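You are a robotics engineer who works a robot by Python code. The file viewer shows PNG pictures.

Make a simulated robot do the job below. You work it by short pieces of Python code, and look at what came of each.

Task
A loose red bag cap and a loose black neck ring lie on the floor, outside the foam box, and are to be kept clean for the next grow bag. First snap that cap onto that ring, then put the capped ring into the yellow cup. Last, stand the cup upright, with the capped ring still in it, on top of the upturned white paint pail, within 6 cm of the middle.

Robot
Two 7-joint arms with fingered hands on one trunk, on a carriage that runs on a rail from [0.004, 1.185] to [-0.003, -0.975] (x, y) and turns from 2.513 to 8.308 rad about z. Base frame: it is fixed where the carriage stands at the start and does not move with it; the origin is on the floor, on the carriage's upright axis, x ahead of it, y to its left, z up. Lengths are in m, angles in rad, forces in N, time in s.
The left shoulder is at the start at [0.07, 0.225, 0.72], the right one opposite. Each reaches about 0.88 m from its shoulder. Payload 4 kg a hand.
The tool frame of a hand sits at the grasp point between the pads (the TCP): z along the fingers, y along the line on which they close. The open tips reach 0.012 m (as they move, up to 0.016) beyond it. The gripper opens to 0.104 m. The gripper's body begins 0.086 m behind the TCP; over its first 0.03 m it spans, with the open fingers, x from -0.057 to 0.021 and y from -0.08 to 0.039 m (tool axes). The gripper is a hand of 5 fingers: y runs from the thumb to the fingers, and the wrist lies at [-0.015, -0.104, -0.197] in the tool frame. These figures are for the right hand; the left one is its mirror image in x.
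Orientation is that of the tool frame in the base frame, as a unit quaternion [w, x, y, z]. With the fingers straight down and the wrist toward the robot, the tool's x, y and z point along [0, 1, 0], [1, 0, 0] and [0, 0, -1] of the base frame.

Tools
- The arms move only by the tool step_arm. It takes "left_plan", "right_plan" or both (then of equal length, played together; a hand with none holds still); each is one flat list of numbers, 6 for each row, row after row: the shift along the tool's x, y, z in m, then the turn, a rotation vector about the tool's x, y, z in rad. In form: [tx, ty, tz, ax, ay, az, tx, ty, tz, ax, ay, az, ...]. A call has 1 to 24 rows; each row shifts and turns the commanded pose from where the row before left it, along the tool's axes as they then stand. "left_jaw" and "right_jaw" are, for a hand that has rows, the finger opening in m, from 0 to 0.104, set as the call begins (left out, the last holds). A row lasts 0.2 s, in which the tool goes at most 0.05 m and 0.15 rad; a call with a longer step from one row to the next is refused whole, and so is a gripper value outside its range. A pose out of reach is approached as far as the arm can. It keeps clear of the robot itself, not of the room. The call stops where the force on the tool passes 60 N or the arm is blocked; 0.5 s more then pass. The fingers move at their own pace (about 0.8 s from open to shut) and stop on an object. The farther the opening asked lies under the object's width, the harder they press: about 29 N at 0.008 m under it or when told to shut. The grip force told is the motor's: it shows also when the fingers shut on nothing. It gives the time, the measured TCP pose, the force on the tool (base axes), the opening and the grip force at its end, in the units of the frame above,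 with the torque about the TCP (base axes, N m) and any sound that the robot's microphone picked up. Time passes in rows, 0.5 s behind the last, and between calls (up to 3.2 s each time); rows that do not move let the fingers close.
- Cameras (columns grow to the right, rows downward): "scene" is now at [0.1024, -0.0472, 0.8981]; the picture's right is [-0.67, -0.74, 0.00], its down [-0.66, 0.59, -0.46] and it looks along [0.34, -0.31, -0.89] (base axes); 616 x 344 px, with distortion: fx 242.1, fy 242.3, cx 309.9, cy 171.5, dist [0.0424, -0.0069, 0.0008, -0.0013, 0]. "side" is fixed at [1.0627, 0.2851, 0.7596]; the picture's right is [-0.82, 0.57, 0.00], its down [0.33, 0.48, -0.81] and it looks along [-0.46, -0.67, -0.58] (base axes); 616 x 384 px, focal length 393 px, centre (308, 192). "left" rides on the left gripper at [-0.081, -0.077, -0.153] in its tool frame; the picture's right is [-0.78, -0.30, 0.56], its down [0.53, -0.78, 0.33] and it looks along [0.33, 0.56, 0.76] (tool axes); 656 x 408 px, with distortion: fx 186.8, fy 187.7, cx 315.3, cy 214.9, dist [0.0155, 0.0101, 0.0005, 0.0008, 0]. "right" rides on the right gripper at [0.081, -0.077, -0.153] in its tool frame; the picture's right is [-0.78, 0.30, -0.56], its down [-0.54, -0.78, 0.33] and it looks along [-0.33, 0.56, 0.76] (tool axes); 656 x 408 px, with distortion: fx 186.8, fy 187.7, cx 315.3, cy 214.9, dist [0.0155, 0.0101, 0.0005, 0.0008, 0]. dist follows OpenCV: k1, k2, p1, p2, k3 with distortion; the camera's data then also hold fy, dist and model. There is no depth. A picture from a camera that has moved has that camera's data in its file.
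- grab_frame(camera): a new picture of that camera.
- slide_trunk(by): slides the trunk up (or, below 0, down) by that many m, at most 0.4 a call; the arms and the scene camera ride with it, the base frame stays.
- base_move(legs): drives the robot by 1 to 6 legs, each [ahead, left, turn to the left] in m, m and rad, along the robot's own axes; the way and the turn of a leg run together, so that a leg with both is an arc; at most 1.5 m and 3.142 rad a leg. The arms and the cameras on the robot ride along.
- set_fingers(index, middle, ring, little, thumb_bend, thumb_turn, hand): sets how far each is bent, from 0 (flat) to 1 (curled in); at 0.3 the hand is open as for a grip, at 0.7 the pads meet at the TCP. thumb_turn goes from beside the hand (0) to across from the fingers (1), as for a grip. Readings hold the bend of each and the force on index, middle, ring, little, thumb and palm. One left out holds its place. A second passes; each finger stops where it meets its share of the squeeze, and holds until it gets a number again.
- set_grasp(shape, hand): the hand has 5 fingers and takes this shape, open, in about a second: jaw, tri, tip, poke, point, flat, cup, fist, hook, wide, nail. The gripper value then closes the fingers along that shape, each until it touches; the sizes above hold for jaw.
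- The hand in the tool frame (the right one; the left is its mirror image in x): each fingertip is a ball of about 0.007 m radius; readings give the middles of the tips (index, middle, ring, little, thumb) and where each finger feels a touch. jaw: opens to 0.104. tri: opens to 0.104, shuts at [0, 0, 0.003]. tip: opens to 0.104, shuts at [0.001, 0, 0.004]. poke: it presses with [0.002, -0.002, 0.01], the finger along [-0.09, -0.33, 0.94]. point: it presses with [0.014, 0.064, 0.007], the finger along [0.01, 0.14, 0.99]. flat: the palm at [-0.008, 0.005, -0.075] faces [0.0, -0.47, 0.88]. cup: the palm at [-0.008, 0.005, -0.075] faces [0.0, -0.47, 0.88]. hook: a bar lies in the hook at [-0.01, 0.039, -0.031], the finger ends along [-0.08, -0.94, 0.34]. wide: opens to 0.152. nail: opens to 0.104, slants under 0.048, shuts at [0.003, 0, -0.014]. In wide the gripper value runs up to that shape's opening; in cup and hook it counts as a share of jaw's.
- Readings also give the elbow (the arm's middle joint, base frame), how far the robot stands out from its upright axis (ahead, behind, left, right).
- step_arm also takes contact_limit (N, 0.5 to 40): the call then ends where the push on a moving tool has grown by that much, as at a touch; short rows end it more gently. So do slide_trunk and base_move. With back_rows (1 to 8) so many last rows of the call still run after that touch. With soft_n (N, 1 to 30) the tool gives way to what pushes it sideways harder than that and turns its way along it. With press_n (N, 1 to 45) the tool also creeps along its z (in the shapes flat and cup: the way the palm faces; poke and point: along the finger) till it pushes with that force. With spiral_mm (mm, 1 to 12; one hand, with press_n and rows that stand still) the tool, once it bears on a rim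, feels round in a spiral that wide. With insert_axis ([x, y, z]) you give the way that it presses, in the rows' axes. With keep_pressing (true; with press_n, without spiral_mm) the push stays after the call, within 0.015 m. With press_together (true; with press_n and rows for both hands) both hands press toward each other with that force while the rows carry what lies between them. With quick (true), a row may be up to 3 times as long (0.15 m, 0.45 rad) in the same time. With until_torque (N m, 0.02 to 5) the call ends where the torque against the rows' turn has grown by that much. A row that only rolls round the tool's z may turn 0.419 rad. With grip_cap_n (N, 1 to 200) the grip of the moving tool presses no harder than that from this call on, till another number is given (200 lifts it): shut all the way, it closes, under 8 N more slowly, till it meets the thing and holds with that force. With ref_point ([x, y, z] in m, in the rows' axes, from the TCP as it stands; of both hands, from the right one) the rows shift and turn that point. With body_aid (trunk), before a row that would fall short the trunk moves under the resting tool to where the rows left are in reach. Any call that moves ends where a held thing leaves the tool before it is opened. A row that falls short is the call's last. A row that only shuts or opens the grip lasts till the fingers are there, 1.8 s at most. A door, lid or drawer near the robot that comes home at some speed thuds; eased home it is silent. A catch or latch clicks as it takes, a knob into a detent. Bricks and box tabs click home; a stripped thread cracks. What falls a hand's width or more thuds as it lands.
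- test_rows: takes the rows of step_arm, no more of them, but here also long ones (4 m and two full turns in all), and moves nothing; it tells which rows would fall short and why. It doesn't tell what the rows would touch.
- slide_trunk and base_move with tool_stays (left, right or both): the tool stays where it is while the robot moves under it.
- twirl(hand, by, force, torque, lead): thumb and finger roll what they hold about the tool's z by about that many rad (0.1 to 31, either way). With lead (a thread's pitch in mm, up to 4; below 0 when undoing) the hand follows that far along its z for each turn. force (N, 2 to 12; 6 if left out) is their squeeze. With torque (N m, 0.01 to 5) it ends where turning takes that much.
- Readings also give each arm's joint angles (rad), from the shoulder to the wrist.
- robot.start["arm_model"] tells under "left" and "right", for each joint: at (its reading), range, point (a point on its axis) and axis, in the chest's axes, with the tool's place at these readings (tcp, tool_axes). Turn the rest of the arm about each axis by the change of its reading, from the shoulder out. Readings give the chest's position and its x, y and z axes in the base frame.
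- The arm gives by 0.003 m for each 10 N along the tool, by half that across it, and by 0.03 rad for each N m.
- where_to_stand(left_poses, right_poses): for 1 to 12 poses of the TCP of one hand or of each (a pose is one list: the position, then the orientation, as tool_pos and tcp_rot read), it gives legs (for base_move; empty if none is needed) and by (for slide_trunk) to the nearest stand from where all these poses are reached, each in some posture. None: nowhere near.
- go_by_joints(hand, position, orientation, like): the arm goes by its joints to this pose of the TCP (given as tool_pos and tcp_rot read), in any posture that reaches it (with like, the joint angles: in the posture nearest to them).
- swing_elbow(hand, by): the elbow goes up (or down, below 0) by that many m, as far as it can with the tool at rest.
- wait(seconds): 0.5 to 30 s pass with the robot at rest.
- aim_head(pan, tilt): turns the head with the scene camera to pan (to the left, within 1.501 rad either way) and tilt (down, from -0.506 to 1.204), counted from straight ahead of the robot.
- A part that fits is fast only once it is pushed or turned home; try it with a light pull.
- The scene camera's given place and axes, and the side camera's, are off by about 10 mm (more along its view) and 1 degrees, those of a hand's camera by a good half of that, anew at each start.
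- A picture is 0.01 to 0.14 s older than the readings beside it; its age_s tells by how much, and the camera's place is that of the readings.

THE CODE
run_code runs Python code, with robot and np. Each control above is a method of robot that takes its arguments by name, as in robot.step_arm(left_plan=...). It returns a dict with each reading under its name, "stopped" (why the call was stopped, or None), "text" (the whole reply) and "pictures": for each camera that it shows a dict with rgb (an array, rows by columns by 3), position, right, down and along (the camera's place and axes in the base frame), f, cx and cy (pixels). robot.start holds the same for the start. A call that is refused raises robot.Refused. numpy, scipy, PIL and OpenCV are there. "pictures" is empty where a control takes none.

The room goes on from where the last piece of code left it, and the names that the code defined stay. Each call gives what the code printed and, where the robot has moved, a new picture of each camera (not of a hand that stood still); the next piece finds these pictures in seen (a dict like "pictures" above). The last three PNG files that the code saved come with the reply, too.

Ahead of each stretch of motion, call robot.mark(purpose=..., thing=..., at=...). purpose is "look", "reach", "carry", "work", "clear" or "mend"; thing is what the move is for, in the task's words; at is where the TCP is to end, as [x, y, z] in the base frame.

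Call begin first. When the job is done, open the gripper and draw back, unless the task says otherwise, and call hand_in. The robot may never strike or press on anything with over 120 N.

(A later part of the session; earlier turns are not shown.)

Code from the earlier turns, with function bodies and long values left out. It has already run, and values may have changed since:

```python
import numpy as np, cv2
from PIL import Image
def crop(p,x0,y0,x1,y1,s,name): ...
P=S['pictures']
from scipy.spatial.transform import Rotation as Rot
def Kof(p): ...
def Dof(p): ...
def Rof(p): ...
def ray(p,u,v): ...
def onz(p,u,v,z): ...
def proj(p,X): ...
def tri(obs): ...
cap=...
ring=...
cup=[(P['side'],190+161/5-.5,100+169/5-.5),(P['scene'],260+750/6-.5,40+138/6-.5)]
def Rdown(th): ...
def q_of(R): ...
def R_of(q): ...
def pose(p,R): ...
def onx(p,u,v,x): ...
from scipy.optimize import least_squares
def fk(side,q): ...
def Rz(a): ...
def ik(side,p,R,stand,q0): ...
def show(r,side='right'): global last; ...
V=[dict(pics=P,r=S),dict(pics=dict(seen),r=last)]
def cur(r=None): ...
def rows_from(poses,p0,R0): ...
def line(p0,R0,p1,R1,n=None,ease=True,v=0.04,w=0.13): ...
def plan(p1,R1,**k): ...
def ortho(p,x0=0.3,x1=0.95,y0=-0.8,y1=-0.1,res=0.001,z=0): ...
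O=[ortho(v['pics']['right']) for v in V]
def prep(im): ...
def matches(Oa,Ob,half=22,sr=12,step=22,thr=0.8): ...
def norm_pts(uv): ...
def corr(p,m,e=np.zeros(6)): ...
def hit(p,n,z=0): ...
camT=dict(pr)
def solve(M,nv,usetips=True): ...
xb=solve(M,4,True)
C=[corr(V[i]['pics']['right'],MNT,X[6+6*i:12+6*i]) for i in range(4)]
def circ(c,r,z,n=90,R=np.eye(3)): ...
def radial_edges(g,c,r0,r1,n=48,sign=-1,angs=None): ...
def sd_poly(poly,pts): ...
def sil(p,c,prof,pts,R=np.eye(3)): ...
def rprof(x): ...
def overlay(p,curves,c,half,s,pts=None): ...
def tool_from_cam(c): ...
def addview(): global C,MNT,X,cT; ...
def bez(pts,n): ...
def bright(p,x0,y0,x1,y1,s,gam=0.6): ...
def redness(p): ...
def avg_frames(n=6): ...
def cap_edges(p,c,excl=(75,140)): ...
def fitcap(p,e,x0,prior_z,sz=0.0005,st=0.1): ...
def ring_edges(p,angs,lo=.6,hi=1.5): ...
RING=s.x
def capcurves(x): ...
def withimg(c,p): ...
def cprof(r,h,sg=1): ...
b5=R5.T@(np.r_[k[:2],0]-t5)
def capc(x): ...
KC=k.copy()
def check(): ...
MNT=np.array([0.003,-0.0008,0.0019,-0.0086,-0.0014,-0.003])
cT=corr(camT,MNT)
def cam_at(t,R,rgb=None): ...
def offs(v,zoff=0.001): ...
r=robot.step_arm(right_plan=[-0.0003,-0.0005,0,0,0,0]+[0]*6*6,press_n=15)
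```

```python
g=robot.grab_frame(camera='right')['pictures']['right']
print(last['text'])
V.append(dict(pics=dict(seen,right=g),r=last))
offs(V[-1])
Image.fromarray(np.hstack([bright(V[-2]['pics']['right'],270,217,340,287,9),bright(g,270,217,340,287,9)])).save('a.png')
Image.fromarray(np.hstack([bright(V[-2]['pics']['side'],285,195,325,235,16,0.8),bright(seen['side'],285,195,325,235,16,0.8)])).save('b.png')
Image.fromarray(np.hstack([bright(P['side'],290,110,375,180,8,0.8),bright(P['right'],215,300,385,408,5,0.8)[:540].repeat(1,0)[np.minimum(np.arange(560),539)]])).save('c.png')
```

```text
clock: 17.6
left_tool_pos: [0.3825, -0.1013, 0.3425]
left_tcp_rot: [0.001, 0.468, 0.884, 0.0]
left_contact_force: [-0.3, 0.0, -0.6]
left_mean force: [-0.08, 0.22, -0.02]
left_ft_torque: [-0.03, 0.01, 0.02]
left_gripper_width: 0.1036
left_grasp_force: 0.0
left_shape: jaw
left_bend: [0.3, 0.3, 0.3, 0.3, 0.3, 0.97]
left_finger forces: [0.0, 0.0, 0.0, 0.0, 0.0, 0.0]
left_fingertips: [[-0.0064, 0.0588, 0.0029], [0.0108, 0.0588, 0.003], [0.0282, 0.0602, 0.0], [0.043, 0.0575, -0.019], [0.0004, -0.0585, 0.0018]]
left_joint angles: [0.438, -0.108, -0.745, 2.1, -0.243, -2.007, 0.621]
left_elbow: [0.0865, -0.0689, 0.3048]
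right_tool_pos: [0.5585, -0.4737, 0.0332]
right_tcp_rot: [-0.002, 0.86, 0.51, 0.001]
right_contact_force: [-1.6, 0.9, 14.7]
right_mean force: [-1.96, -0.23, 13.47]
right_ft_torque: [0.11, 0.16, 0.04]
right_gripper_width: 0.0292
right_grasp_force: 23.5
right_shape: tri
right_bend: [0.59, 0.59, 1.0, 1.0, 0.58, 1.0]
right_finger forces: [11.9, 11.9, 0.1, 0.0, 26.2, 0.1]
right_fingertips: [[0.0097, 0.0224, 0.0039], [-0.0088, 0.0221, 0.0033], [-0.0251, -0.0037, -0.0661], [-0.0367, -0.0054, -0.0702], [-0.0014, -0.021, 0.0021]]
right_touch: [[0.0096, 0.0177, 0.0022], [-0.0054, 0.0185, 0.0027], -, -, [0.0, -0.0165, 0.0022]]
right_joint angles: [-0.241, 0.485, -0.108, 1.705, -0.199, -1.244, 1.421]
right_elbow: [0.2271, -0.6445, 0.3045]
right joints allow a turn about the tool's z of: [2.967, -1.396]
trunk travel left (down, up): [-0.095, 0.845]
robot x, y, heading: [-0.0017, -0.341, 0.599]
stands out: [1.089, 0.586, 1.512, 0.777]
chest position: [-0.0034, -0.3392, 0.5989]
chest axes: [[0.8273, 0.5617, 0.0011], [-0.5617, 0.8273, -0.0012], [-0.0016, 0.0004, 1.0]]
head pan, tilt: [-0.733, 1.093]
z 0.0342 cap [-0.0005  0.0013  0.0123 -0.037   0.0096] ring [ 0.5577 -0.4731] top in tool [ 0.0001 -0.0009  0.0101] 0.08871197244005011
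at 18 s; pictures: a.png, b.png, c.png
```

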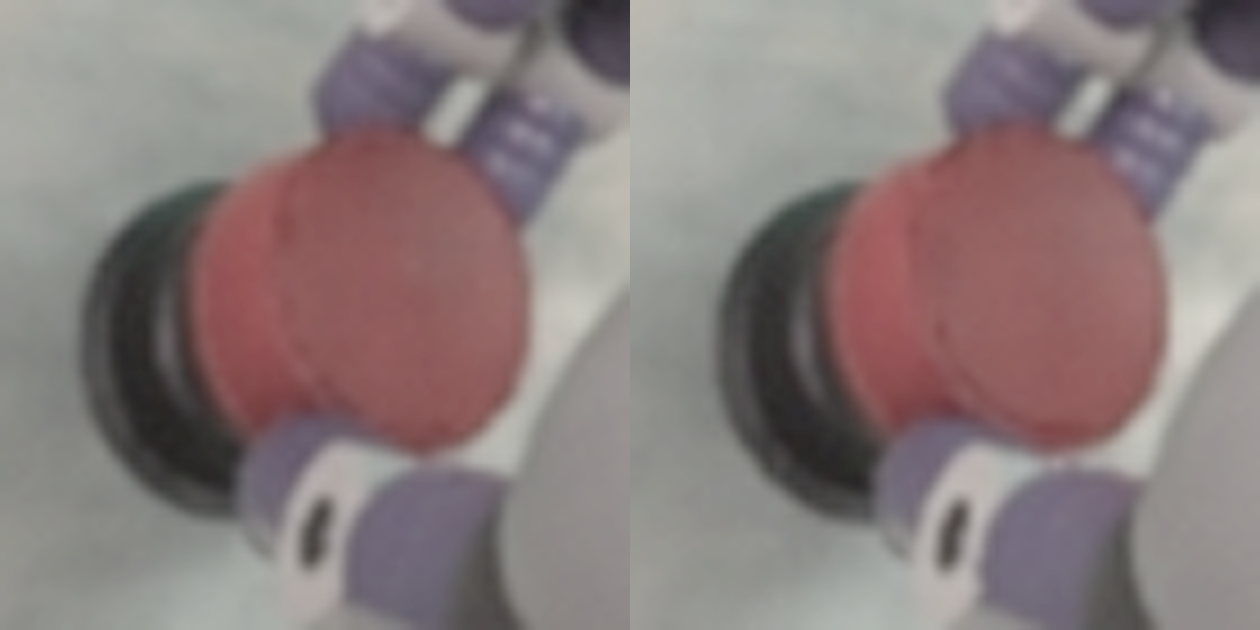

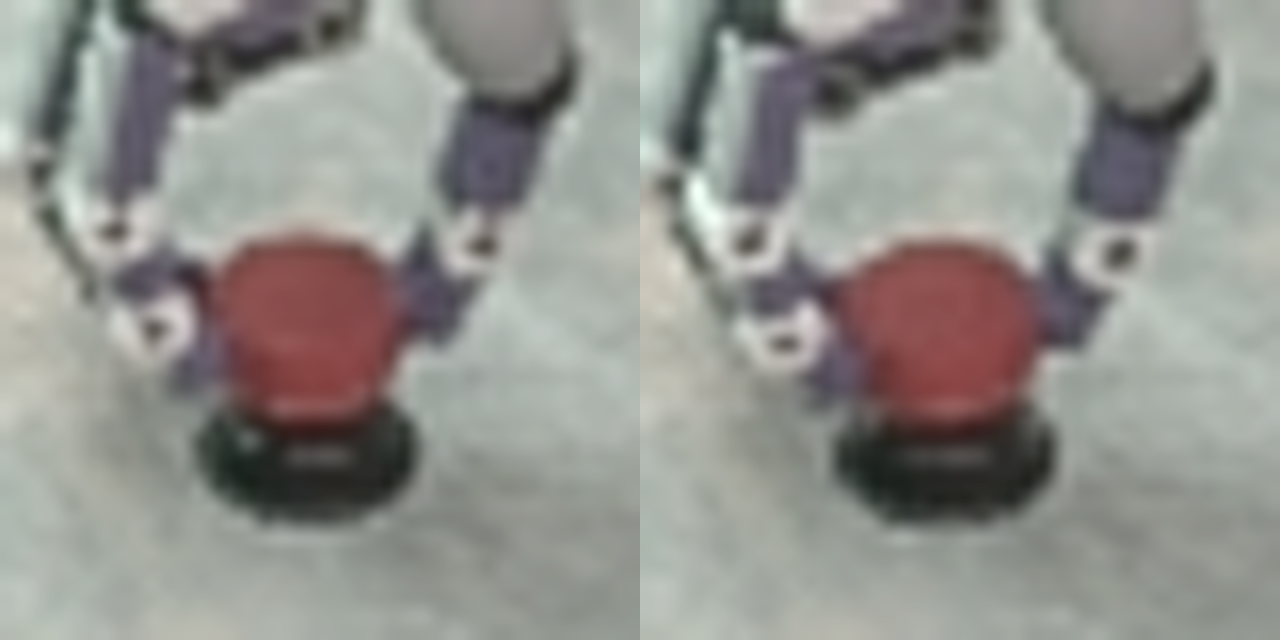

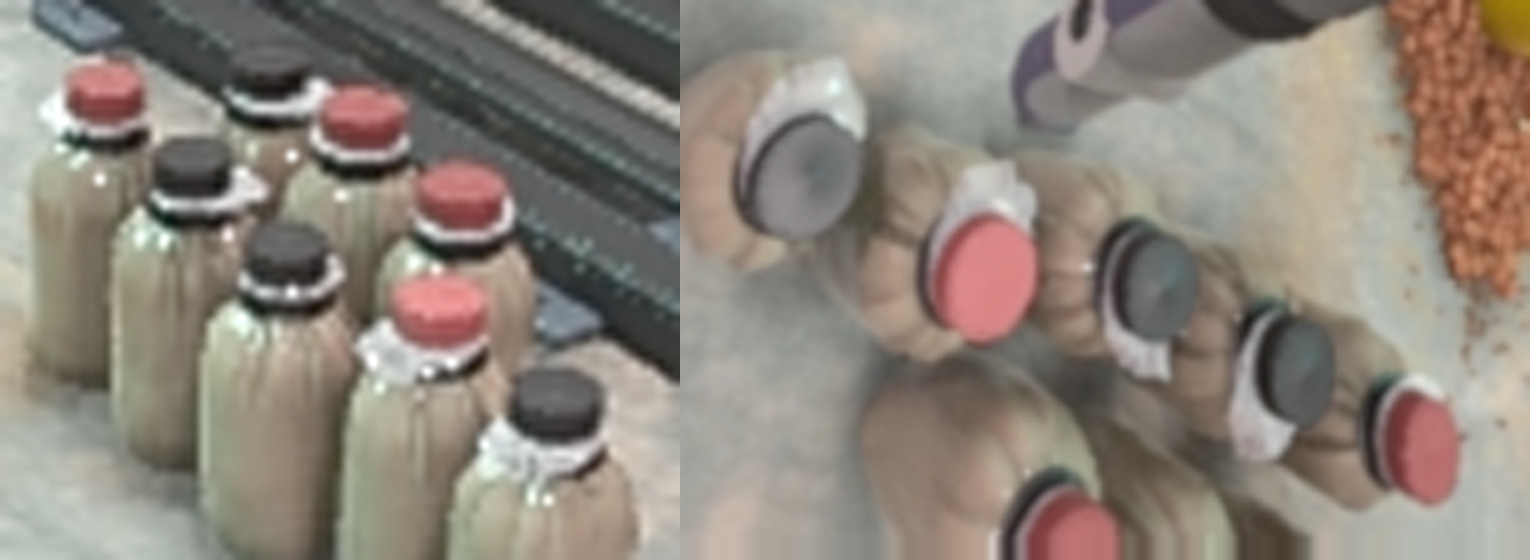

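```python
r=robot.step_arm(right_plan=[0]*6*2+[0,-0.0003,0,0,0,0]*4+[0]*6*3,press_n=4);show(r)
def look():
    g=robot.grab_frame(camera='right')['pictures']['right'];sd=robot.grab_frame(camera='side')['pictures']['side']
    V.append(dict(pics=dict(right=g,side=sd),r=last))
    Image.fromarray(np.vstack([np.hstack([bright(V[-2]['pics']['right'],270,217,340,287,9),bright(g,270,217,340,287,9)]),np.hstack([bright(V[-2]['pics']['side'],283,198,325,233,15,0.8),bright(sd,283,198,325,233,15,0.8)])])).save('a.png')
    R=cur()[1];F=R.T@np.array(last.get('right_mean force',last['right_contact_force']));T=R.T@np.array(last['right_ft_torque']);print('F tool',F,'T tool',T)
look();offs(V[-1])
```

```text
stopped: None
right_tool_pos [0.5563, -0.4749, 0.034]
right_tcp_rot [-0.002, 0.86, 0.51, 0.001]
right_contact_force [0.6, 0.1, 4.8]
right_ft_torque [0.01, 0.04, -0.01]
right_gripper_width 0.0286
right_grasp_force 23.7
right_finger forces [12.0, 10.2, 0.0, 0.0, 22.4, 0.1]
right_fingertips [[0.0097, 0.0224, 0.0039], [-0.0097, 0.0205, 0.0029], [-0.0251, -0.0037, -0.0661], [-0.0367, -0.0054, -0.0702], [0.0002, -0.0213, 0.0027]]
right_elbow [0.2262, -0.6504, 0.3011]
right_joint angles [-0.246, 0.485, -0.106, 1.717, -0.202, -1.253, 1.421]
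[-0.0017, -0.341, 0.599] [-0.0025, -0.3414, 0.6]
>> right joints allow a turn about the tool's z of: [2.967, -1.396]
F tool [ 0.4283  0.6191 -4.2399] T tool [ 0.0399 -0.0104  0.0102]
z 0.035 cap [ 0.0008  0.001   0.0123 -0.0505 -0.0044] ring [ 0.5564 -0.4734] top in tool [ 0.0014 -0.0006  0.0109] 0.11244823582835248
at 20 s; pictures: scene, side, a.png
```

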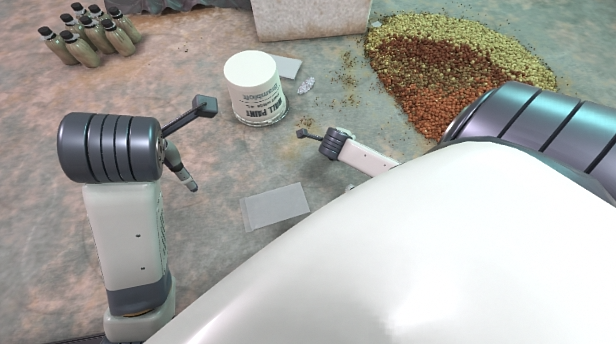

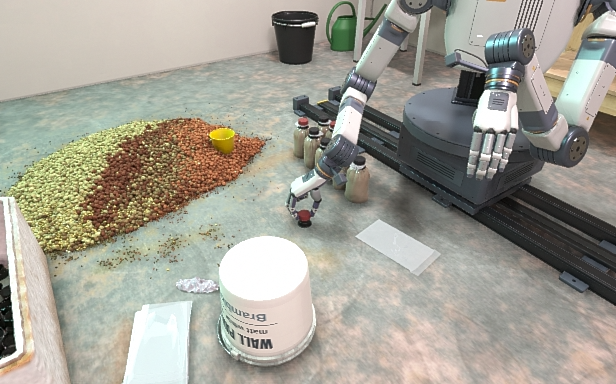

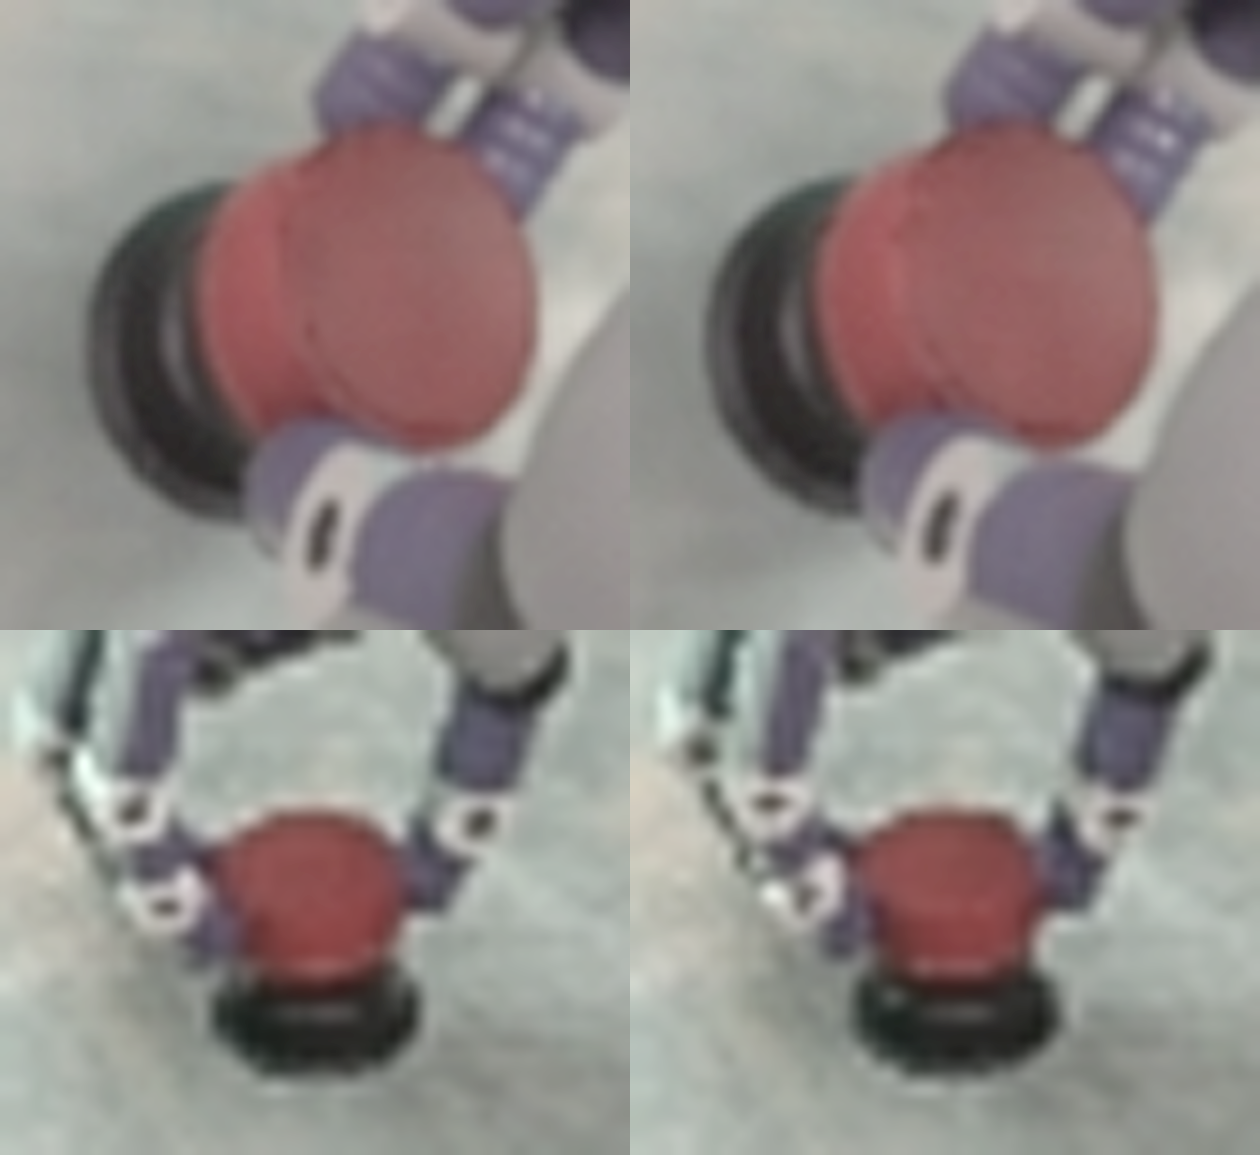

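```python
r=robot.step_arm(right_plan=[0]*6*8,press_n=30,grip_cap_n=30,right_jaw=0.016);show(r)
print([l for l in r['text'].split('\n') if 'touch' in l or 'mean' in l])
look()
```

```text
stopped: None
right_tool_pos [0.5605, -0.4732, 0.0177]
right_tcp_rot [0.005, 0.86, 0.51, 0.007]
right_contact_force [-3.5, -1.2, 28.4]
right_ft_torque [-0.08, -0.11, -0.03]
right_gripper_width 0.0272
right_grasp_force 29.2
right_finger forces [14.4, 15.5, 0.0, 0.0, 30.9, 0.1]
right_fingertips [[0.0089, 0.0191, 0.0037], [-0.0097, 0.0182, 0.0015], [-0.0251, -0.0037, -0.0661], [-0.0367, -0.0054, -0.0702], [-0.0022, -0.0211, 0.0021]]
right_elbow [0.2209, -0.6393, 0.2961]
right_joint angles [-0.232, 0.461, -0.119, 1.646, -0.244, -1.194, 1.443]
[-0.0017, -0.341, 0.599] [-0.0034, -0.3406, 0.6001]
>> right joints allow a turn about the tool's z of: [2.793, -1.396]
>> heard: snap
['left_mean force: [0.03, 0.06, 0.0]', 'right_mean force: [-4.61, -0.51, 28.8]', 'right_touch: [[0.0078, 0.0158, 0.0027], [-0.0069, 0.0148, 0.0044], -, -, [-0.0007, -0.0189, 0.0023]]']
F tool [ -2.4585  -3.3465 -28.874 ] T tool [-0.1351 -0.0179  0.0288]
at 23 s; pictures: scene, right, side, a.png
```

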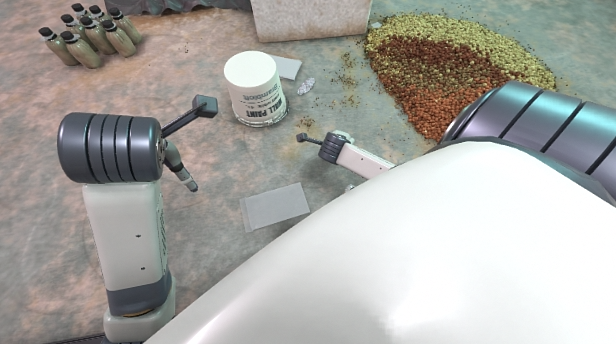

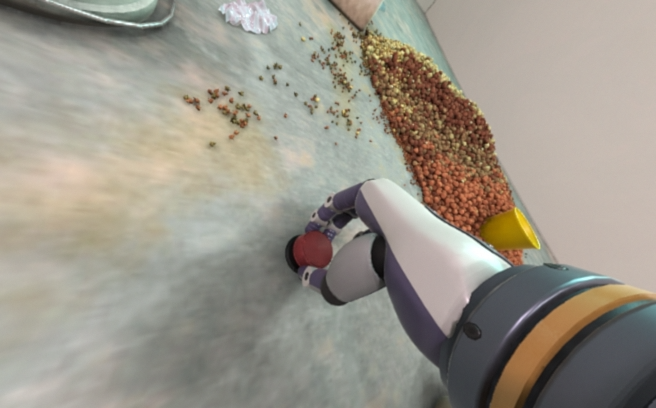

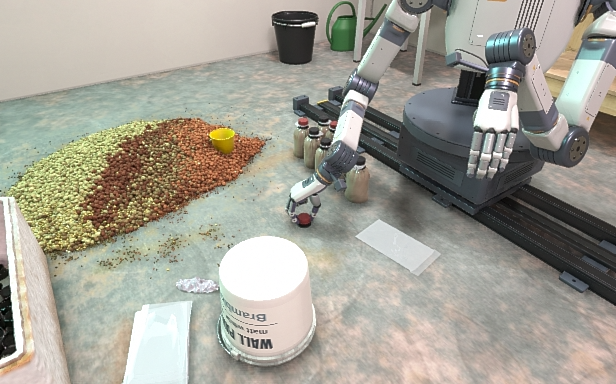

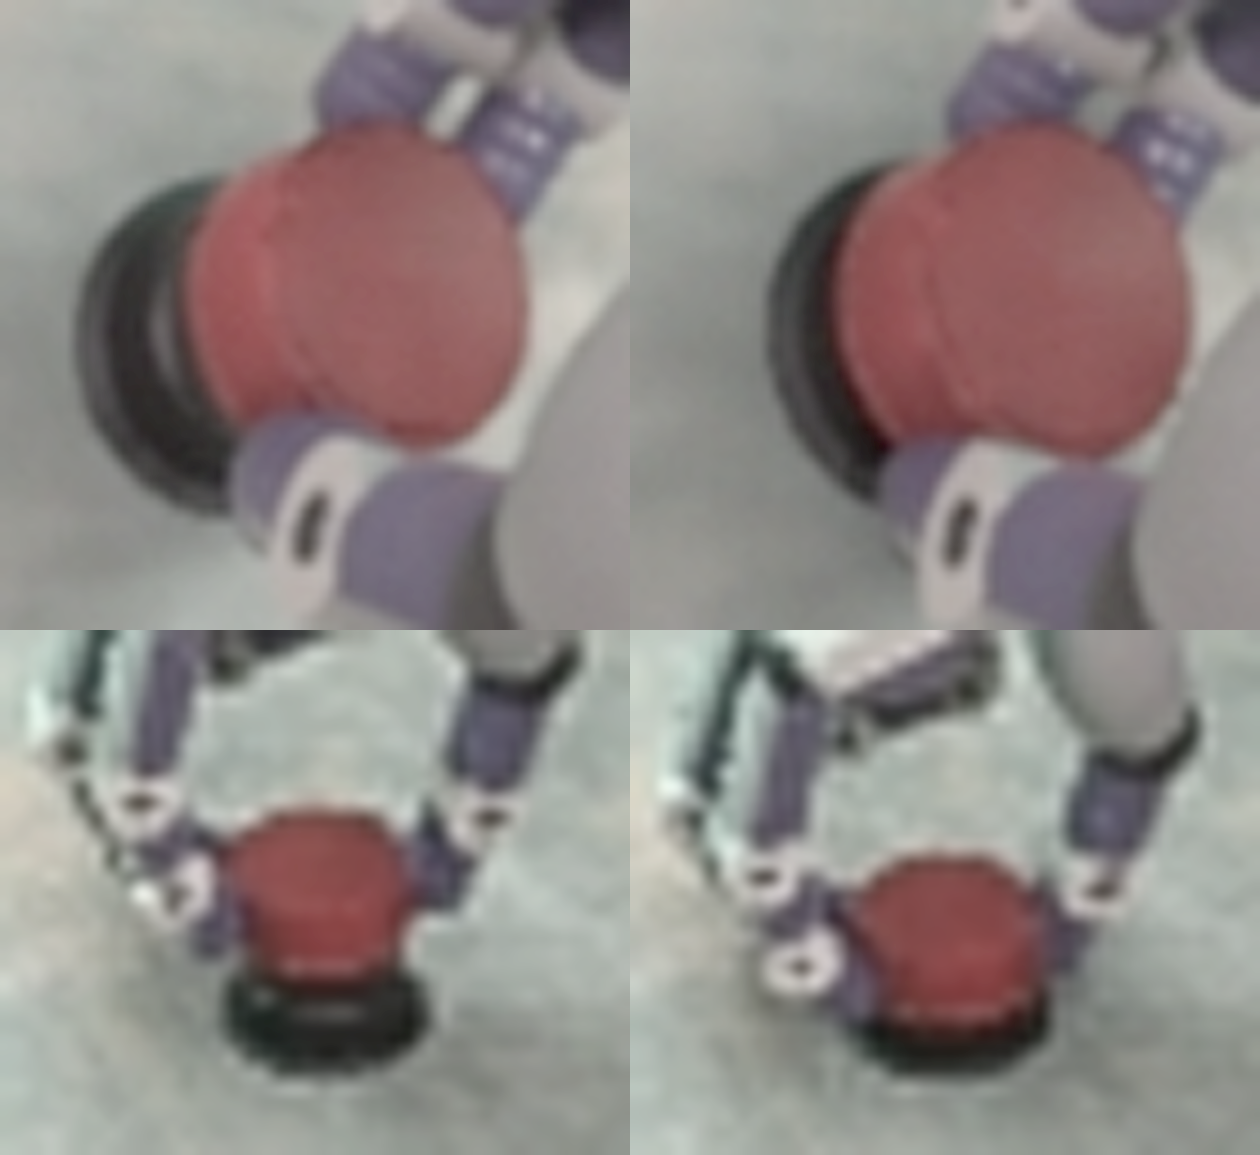

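```python
def yel(p):
    f=p['rgb'].astype(float);return (np.minimum(f[...,0],f[...,1]*1.15)-f[...,2])/(f[...,0]+f[...,1]+f[...,2]+30)
def hv(v,zoff=0.0):
    t,R=cur(v['r']);return cam_at(t+[0,0,zoff],R,v['pics']['right']['rgb'])
Image.fromarray(np.hstack([bright(hv(V[6]),455,195,535,275,8,.8),bright(hv(V[-1]),470,190,550,270,8,.8)])).save('a.png')
# correct the side and scene cameras with the floor points measured by the hand camera
print(proj(P['side'],[[0.6183,-0.448,0.0145],[0.5585,-0.475,0.024]]),cap[0][1:],ring[0][1:])
print(proj(P['scene'],[[0.6183,-0.448,0.0145],[0.5585,-0.475,0.024]]),cap[1][1:],ring[1][1:])
```

```text
[[289.4771 229.7318]
 [301.4357 214.843 ]] (291.7, 231.9) (303.5, 215.9)
[[299.3429 132.8905]
 [312.8268 136.5048]] (297.3333333333333, 131.33333333333331) (311.3333333333333, 134.83333333333331)
at 23 s; pictures: a.png
```

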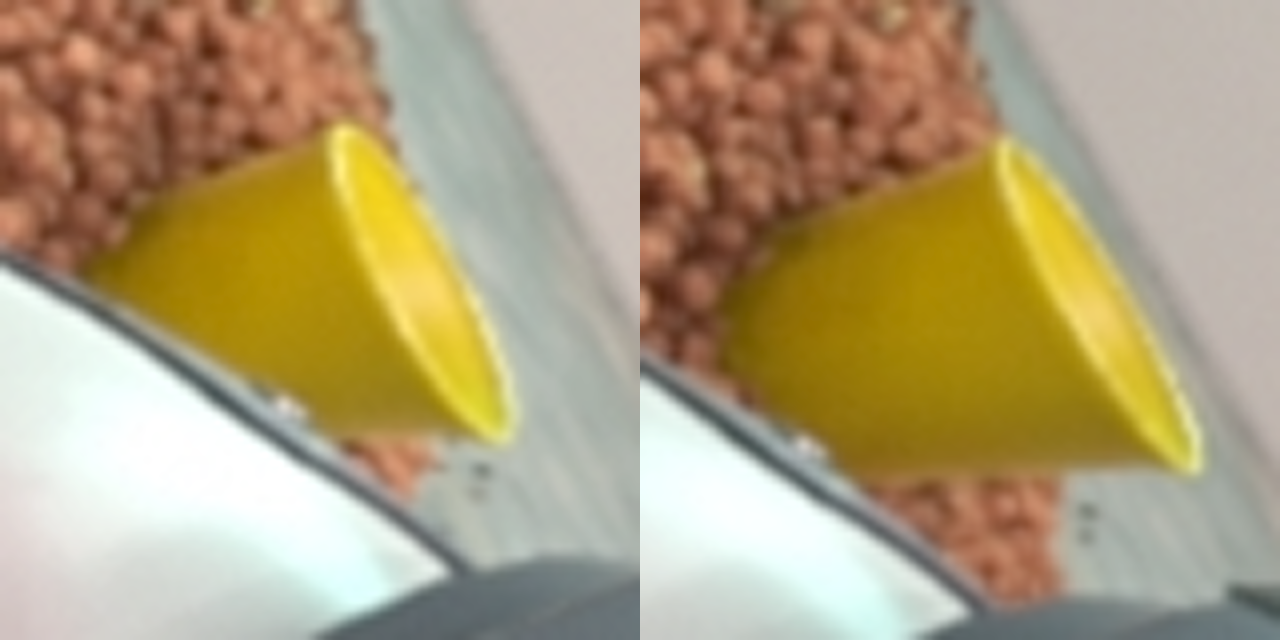

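```python
# fix camera poses of views 0..6 with the frozen mount
O7=O[:7]
def register(p,refs=(0,1,2),sp=0.008,sa=0.012):
    Op=ortho(p);ms=[(a,matches(O[a],Op,sr=24,thr=0.7,half=26)) for a in refs]
    W=np.vstack([hit(corr(V[a]['pics']['right'],MNT,xb[6+6*a:12+6*a]),norm_pts(m[:,:2])) for a,m in ms if len(m)]);U=np.vstack([m[:,2:] for a,m in ms if len(m)])
    s=least_squares(lambda m:np.r_[(proj(corr(p,m),W)-U).ravel()/.4,m[:3]/sp,m[3:]/sa],np.zeros(6),loss='soft_l1',x_scale=.001);print(len(W),s.x,np.median(abs(s.fun))*.4);return s.x
MS=register(P['side']);MC=register(P['scene'])
sideC=corr(P['side'],MS);sceneC=corr(P['scene'],MC)
h6=hv(V[6],0.001);hl=hv(V[-1],0.001)
obs=[(h6,(np.array([[342,128],[333,150],[345,205],[385,300],[440,390],[497,440],[512,410],[480,320],[435,232],[385,158]])/8-.5+[455,195])),
     (hl,(np.array([[1003,141],[1000,170],[1040,260],[1095,355],[1150,430],[1192,470],[1197,440],[1150,340],[1095,255],[1040,175]])-[640,0])/8-.5+[470,190]),
     (sideC,np.array([[152,320],[215,378],[300,392],[380,390],[455,374],[515,345],[556,285],[490,232],[420,215],[325,216],[230,250]])/16-.5+[200,115]),
     (sceneC,np.array([[250,268],[285,345],[350,383],[425,395],[500,380],[560,305],[535,235],[480,200]])/16-.5+[360,45])]
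def rimres(x,obs): 
    R=Rot.from_rotvec([x[4],x[5],0]).as_matrix();return np.concatenate([sd_poly(proj(p,circ(x[:3],x[3],0,R=R)),u) for p,u in obs])
s=least_squares(rimres,[0.59,-0.95,0.11,0.043,0.001,0.001],args=(obs,),x_scale=[.001]*4+[.02]*2);CUP=s.x;print('cup rim',CUP,np.std(s.fun))
print(tri([(sideC,)+cup[0][1:],(sceneC,)+cup[1][1:]]))
# pail top
def pail_edges(p,c,r0,r1):
    f=p['rgb'].astype(float);return radial_edges(f[...,2]+f[...,1],c,r0,r1,n=36)
pobs=[]
for p in [sideC]+[corr(V[a]['pics']['right'],MNT,xb[6+6*a:12+6*a]) for a in (0,1,2)]+[corr(V[2]['pics']['scene'],MC)]:
    c3=np.array([0.82,-0.225,0.18]);c=proj(p,c3)[0];ring2=proj(p,circ(c3,0.083,0,36));f=p['rgb'].astype(float).min(2);pts=[]
    for u in ring2:
        d=u-c;L=np.linalg.norm(d);pts.append(radial_edges(f,c,L*.7,L*1.3,angs=[np.arctan2(d[1],d[0])])[0])
    pobs.append((p,np.array(pts)))
s=least_squares(lambda x:rimres(np.r_[x,0,0],pobs),[0.82,-0.225,0.18,0.083],loss='cauchy',f_scale=.5,x_scale=.001);PAIL=s.x;print('pail top',PAIL,np.median(abs(s.fun)))
Image.fromarray(np.hstack([overlay(p,[circ(PAIL[:3],PAIL[3],0)],proj(p,PAIL[:3])[0],55,4,e) for p,e in pobs[:4]])).save('a.png')
Rc=Rot.from_rotvec([CUP[4],CUP[5],0]).as_matrix()
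Image.fromarray(np.hstack([overlay(p,[circ(CUP[:3],CUP[3],0,40,Rc),circ(CUP[:3],CUP[3]*.75,-0.07,40,Rc),circ(CUP[:3],CUP[3]*.75,-0.09,40,Rc)],proj(p,CUP[:3]-[0,0,.04])[0],h,480//(2*h),e) for (p,e),h in zip(obs,(40,40,24,20))])).save('b.png')
```

```text
564 [-0.0058  0.0008  0.0115  0.004  -0.0016 -0.0025] 0.10082943853379334
780 [-0.0019 -0.0052  0.03   -0.0069  0.0077  0.0031] 0.06425291103234798
cup rim [ 0.5888 -0.9603  0.1012  0.0446  0.0013  0.0104] 0.25643512370250793
(array([ 0.5895, -0.9582,  0.1023]), [0.0006, 0.0006])
pail top [ 0.8233 -0.225   0.1882  0.0859] 0.16432217363782245
at 23 s; pictures: a.png, b.png
```

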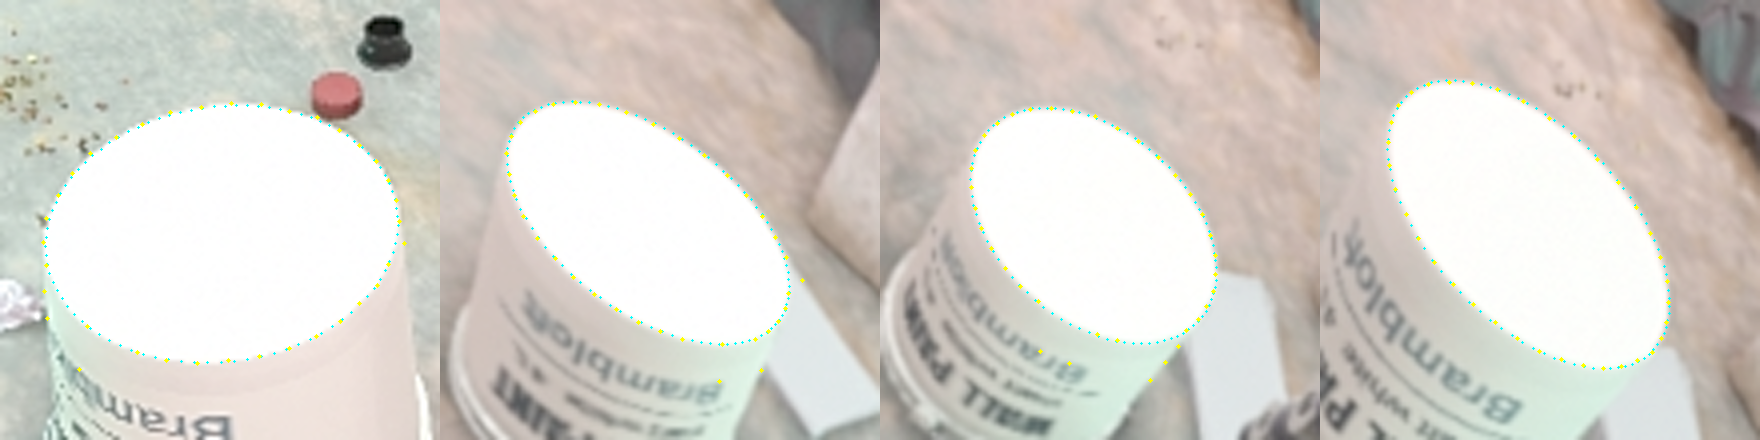

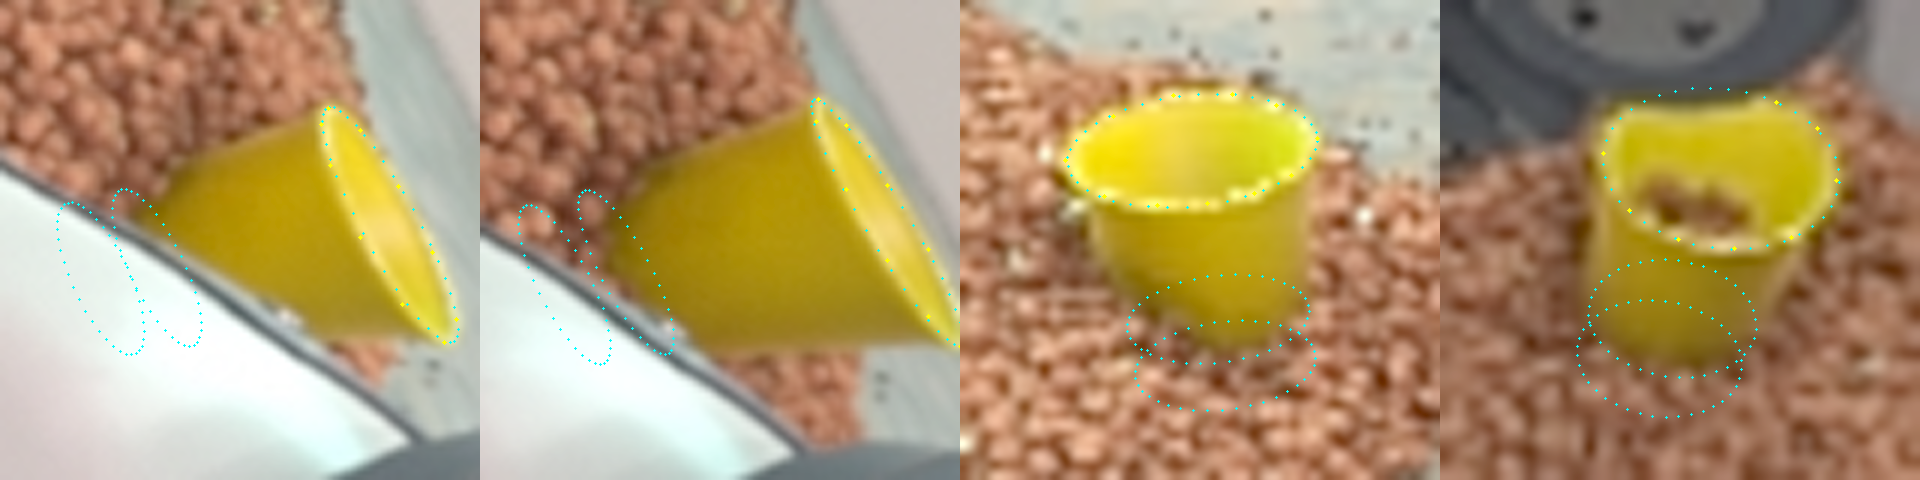

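```python
robot.mark(purpose='carry',thing='capped ring',at=[0.589,-0.959,0.085])
r=robot.step_arm(right_plan=[0,0,-0.006,0,0,0, 0,0,-0.008,0,0,0, 0,0,-0.012,0,0,0, -0.002,0.001,-0.014,0,0,0, -0.003,0.002,-0.010,0,0,0],grip_cap_n=16);show(r)
look()
```

```text
stopped: None
right_tool_pos [0.5563, -0.4799, 0.0552]
right_tcp_rot [0.0, 0.86, 0.511, 0.001]
right_contact_force [-0.1, -0.7, -0.2]
right_ft_torque [0.02, -0.04, 0.01]
right_gripper_width 0.0293
right_grasp_force 11.5
right_finger forces [5.4, 5.6, 0.1, 0.1, 9.7, 0.0]
right_fingertips [[0.0091, 0.023, 0.0043], [-0.0089, 0.0196, 0.0029], [-0.0251, -0.0037, -0.0661], [-0.0367, -0.0054, -0.0702], [-0.0011, -0.0215, 0.0013]]
right_elbow [0.2231, -0.6555, 0.3044]
right_joint angles [-0.272, 0.494, -0.068, 1.785, -0.182, -1.292, 1.386]
[-0.0017, -0.341, 0.599] [-0.0015, -0.3408, 0.599]
>> right joints allow a turn about the tool's z of: [3.142, -1.396]
F tool [-0.663   0.2467  0.1991] T tool [-0.0256  0.0367 -0.01  ]
at 24 s; pictures: scene, right, side, a.png
```

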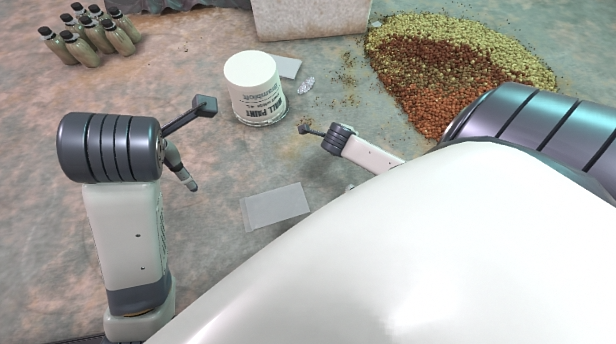

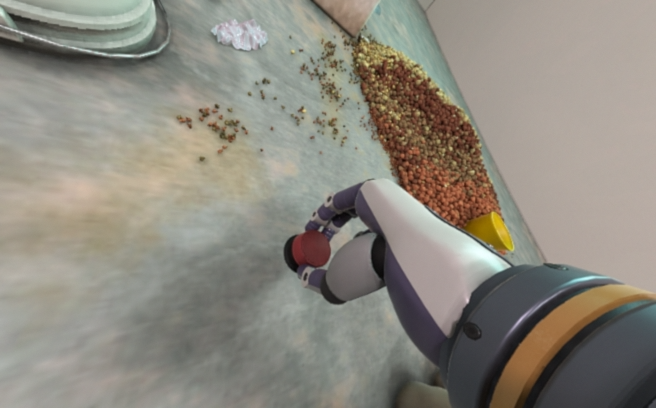

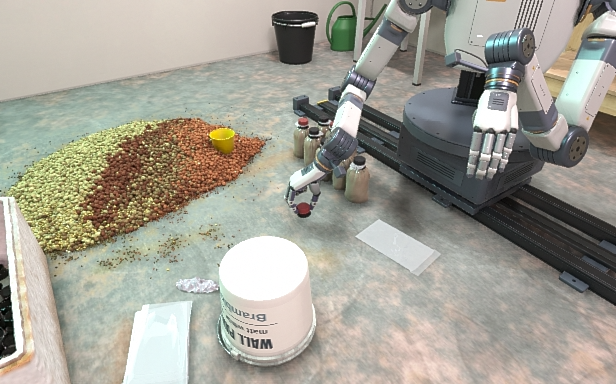

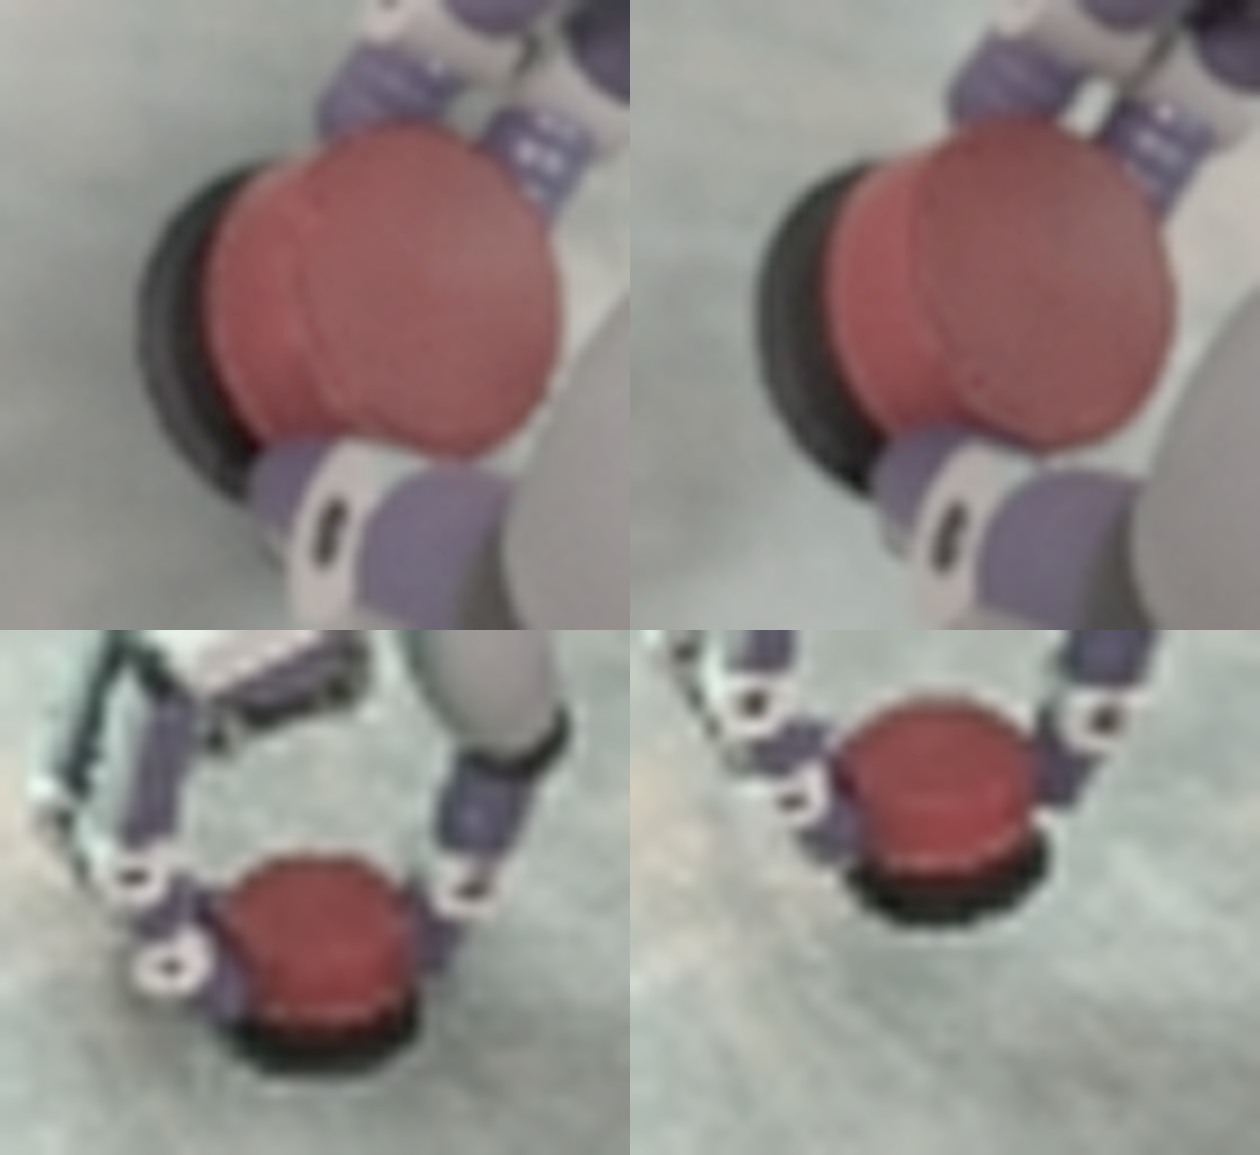

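```python
TH2=-0.7
t0,R0=cur();goal=np.array([0.589,-0.959,0.15])
def curve(pts,R0,R1,n):
    path=bez(pts,n);t=np.arange(1,n+1)/n;t=0.5*t+0.5*(3*t**2-2*t**3);rv=Rot.from_matrix(R0.T@R1).as_rotvec()
    return [(q,R0@Rot.from_rotvec(rv*k).as_matrix()) for q,k in zip(path,t)]
ps=curve([t0,t0+[0.0,-0.08,0.13],goal+[0,0.12,0.06],goal],R0,Rdown(TH2),17)
pl=rows_from(ps,t0,R0);print(np.linalg.norm(np.array(pl).reshape(-1,6)[:,:3],axis=1));print(np.array([q for q,_ in ps]))
print(robot.test_rows(right_plan=pl+[0,0,0.04,0,0,0]*2)['text'])
```

```text
[0.0158 0.0203 0.0247 0.0289 0.033  0.0367 0.0396 0.0416 0.0424 0.0419
 0.0401 0.0372 0.0333 0.0288 0.024  0.019  0.0142]
[[ 0.5564 -0.4888  0.0682]
 [ 0.5569 -0.5021  0.0837]
 [ 0.5578 -0.5202  0.1004]
 [ 0.5593 -0.5436  0.1174]
 [ 0.5615 -0.5723  0.1336]
 [ 0.5642 -0.6058  0.1482]
 [ 0.5674 -0.6433  0.1606]
 [ 0.5709 -0.6837  0.1702]
 [ 0.5744 -0.7254  0.1768]
 [ 0.5779 -0.767   0.1803]
 [ 0.5811 -0.807   0.1809]
 [ 0.5838 -0.844   0.1788]
 [ 0.586  -0.877   0.1747]
 [ 0.5875 -0.9052  0.169 ]
 [ 0.5884 -0.9282  0.1625]
 [ 0.5889 -0.9461  0.1559]
 [ 0.589  -0.959   0.15  ]]
every row is in reach
right fingertips at the last pose, as now bent (base frame): [[0.611, -0.966, 0.065], [0.598, -0.979, 0.066], [0.569, -0.975, 0.135], [0.561, -0.984, 0.139], [0.572, -0.946, 0.067]]
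at 24 s; pictures: scene, side
```

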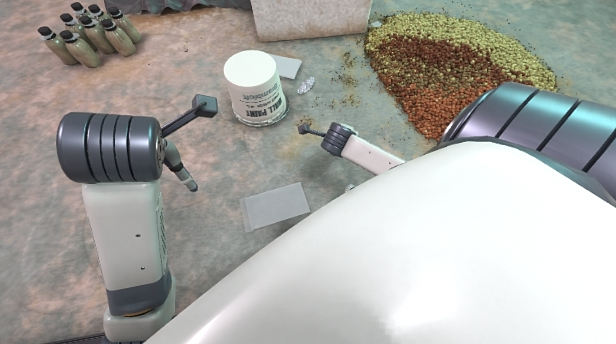

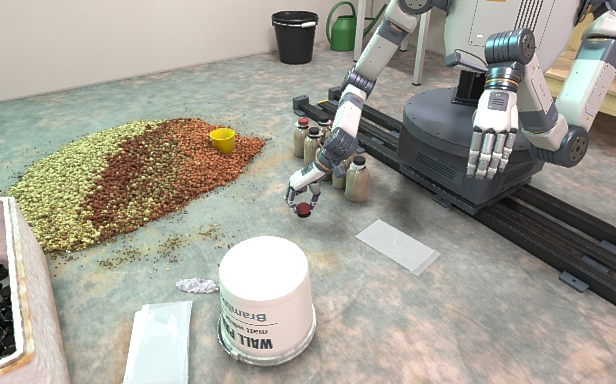

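```python
r=robot.step_arm(right_plan=pl);show(r)
V.append(dict(pics=dict(seen),r=last))
p=hv(V[-1],0.001)
Image.fromarray(np.hstack([overlay(p,[circ(CUP[:3],CUP[3],0,60)],[310,255],70,5),bright(p,240,185,380,325,5,.8)])).save('a.png')
Image.fromarray(bright(seen['side'],190,70,280,165,9,.9)).save('b.png')
```

```text
stopped: None
right_tool_pos [0.5876, -0.9584, 0.1482]
right_tcp_rot [0.003, 0.907, 0.422, -0.003]
right_contact_force [-0.7, 0.6, -0.3]
right_ft_torque [-0.01, -0.02, -0.02]
right_gripper_width 0.0287
right_grasp_force 11.4
right_finger forces [5.0, 4.8, 0.0, 0.0, 9.3, 0.0]
right_fingertips [[0.0099, 0.0205, 0.0044], [-0.0093, 0.0189, 0.0026], [-0.0251, -0.0037, -0.0661], [-0.0367, -0.0054, -0.0702], [-0.0011, -0.022, 0.0028]]
right_elbow [0.2173, -0.7854, 0.4431]
right_joint angles [-0.792, 0.855, 0.836, 1.122, 0.812, -0.712, 0.574]
[-0.0017, -0.341, 0.599] [-0.0016, -0.3408, 0.5987]
>> right joints allow a turn about the tool's z of: [1.571, -1.047]
at 28 s; pictures: scene, right, side, a.png, b.png
```

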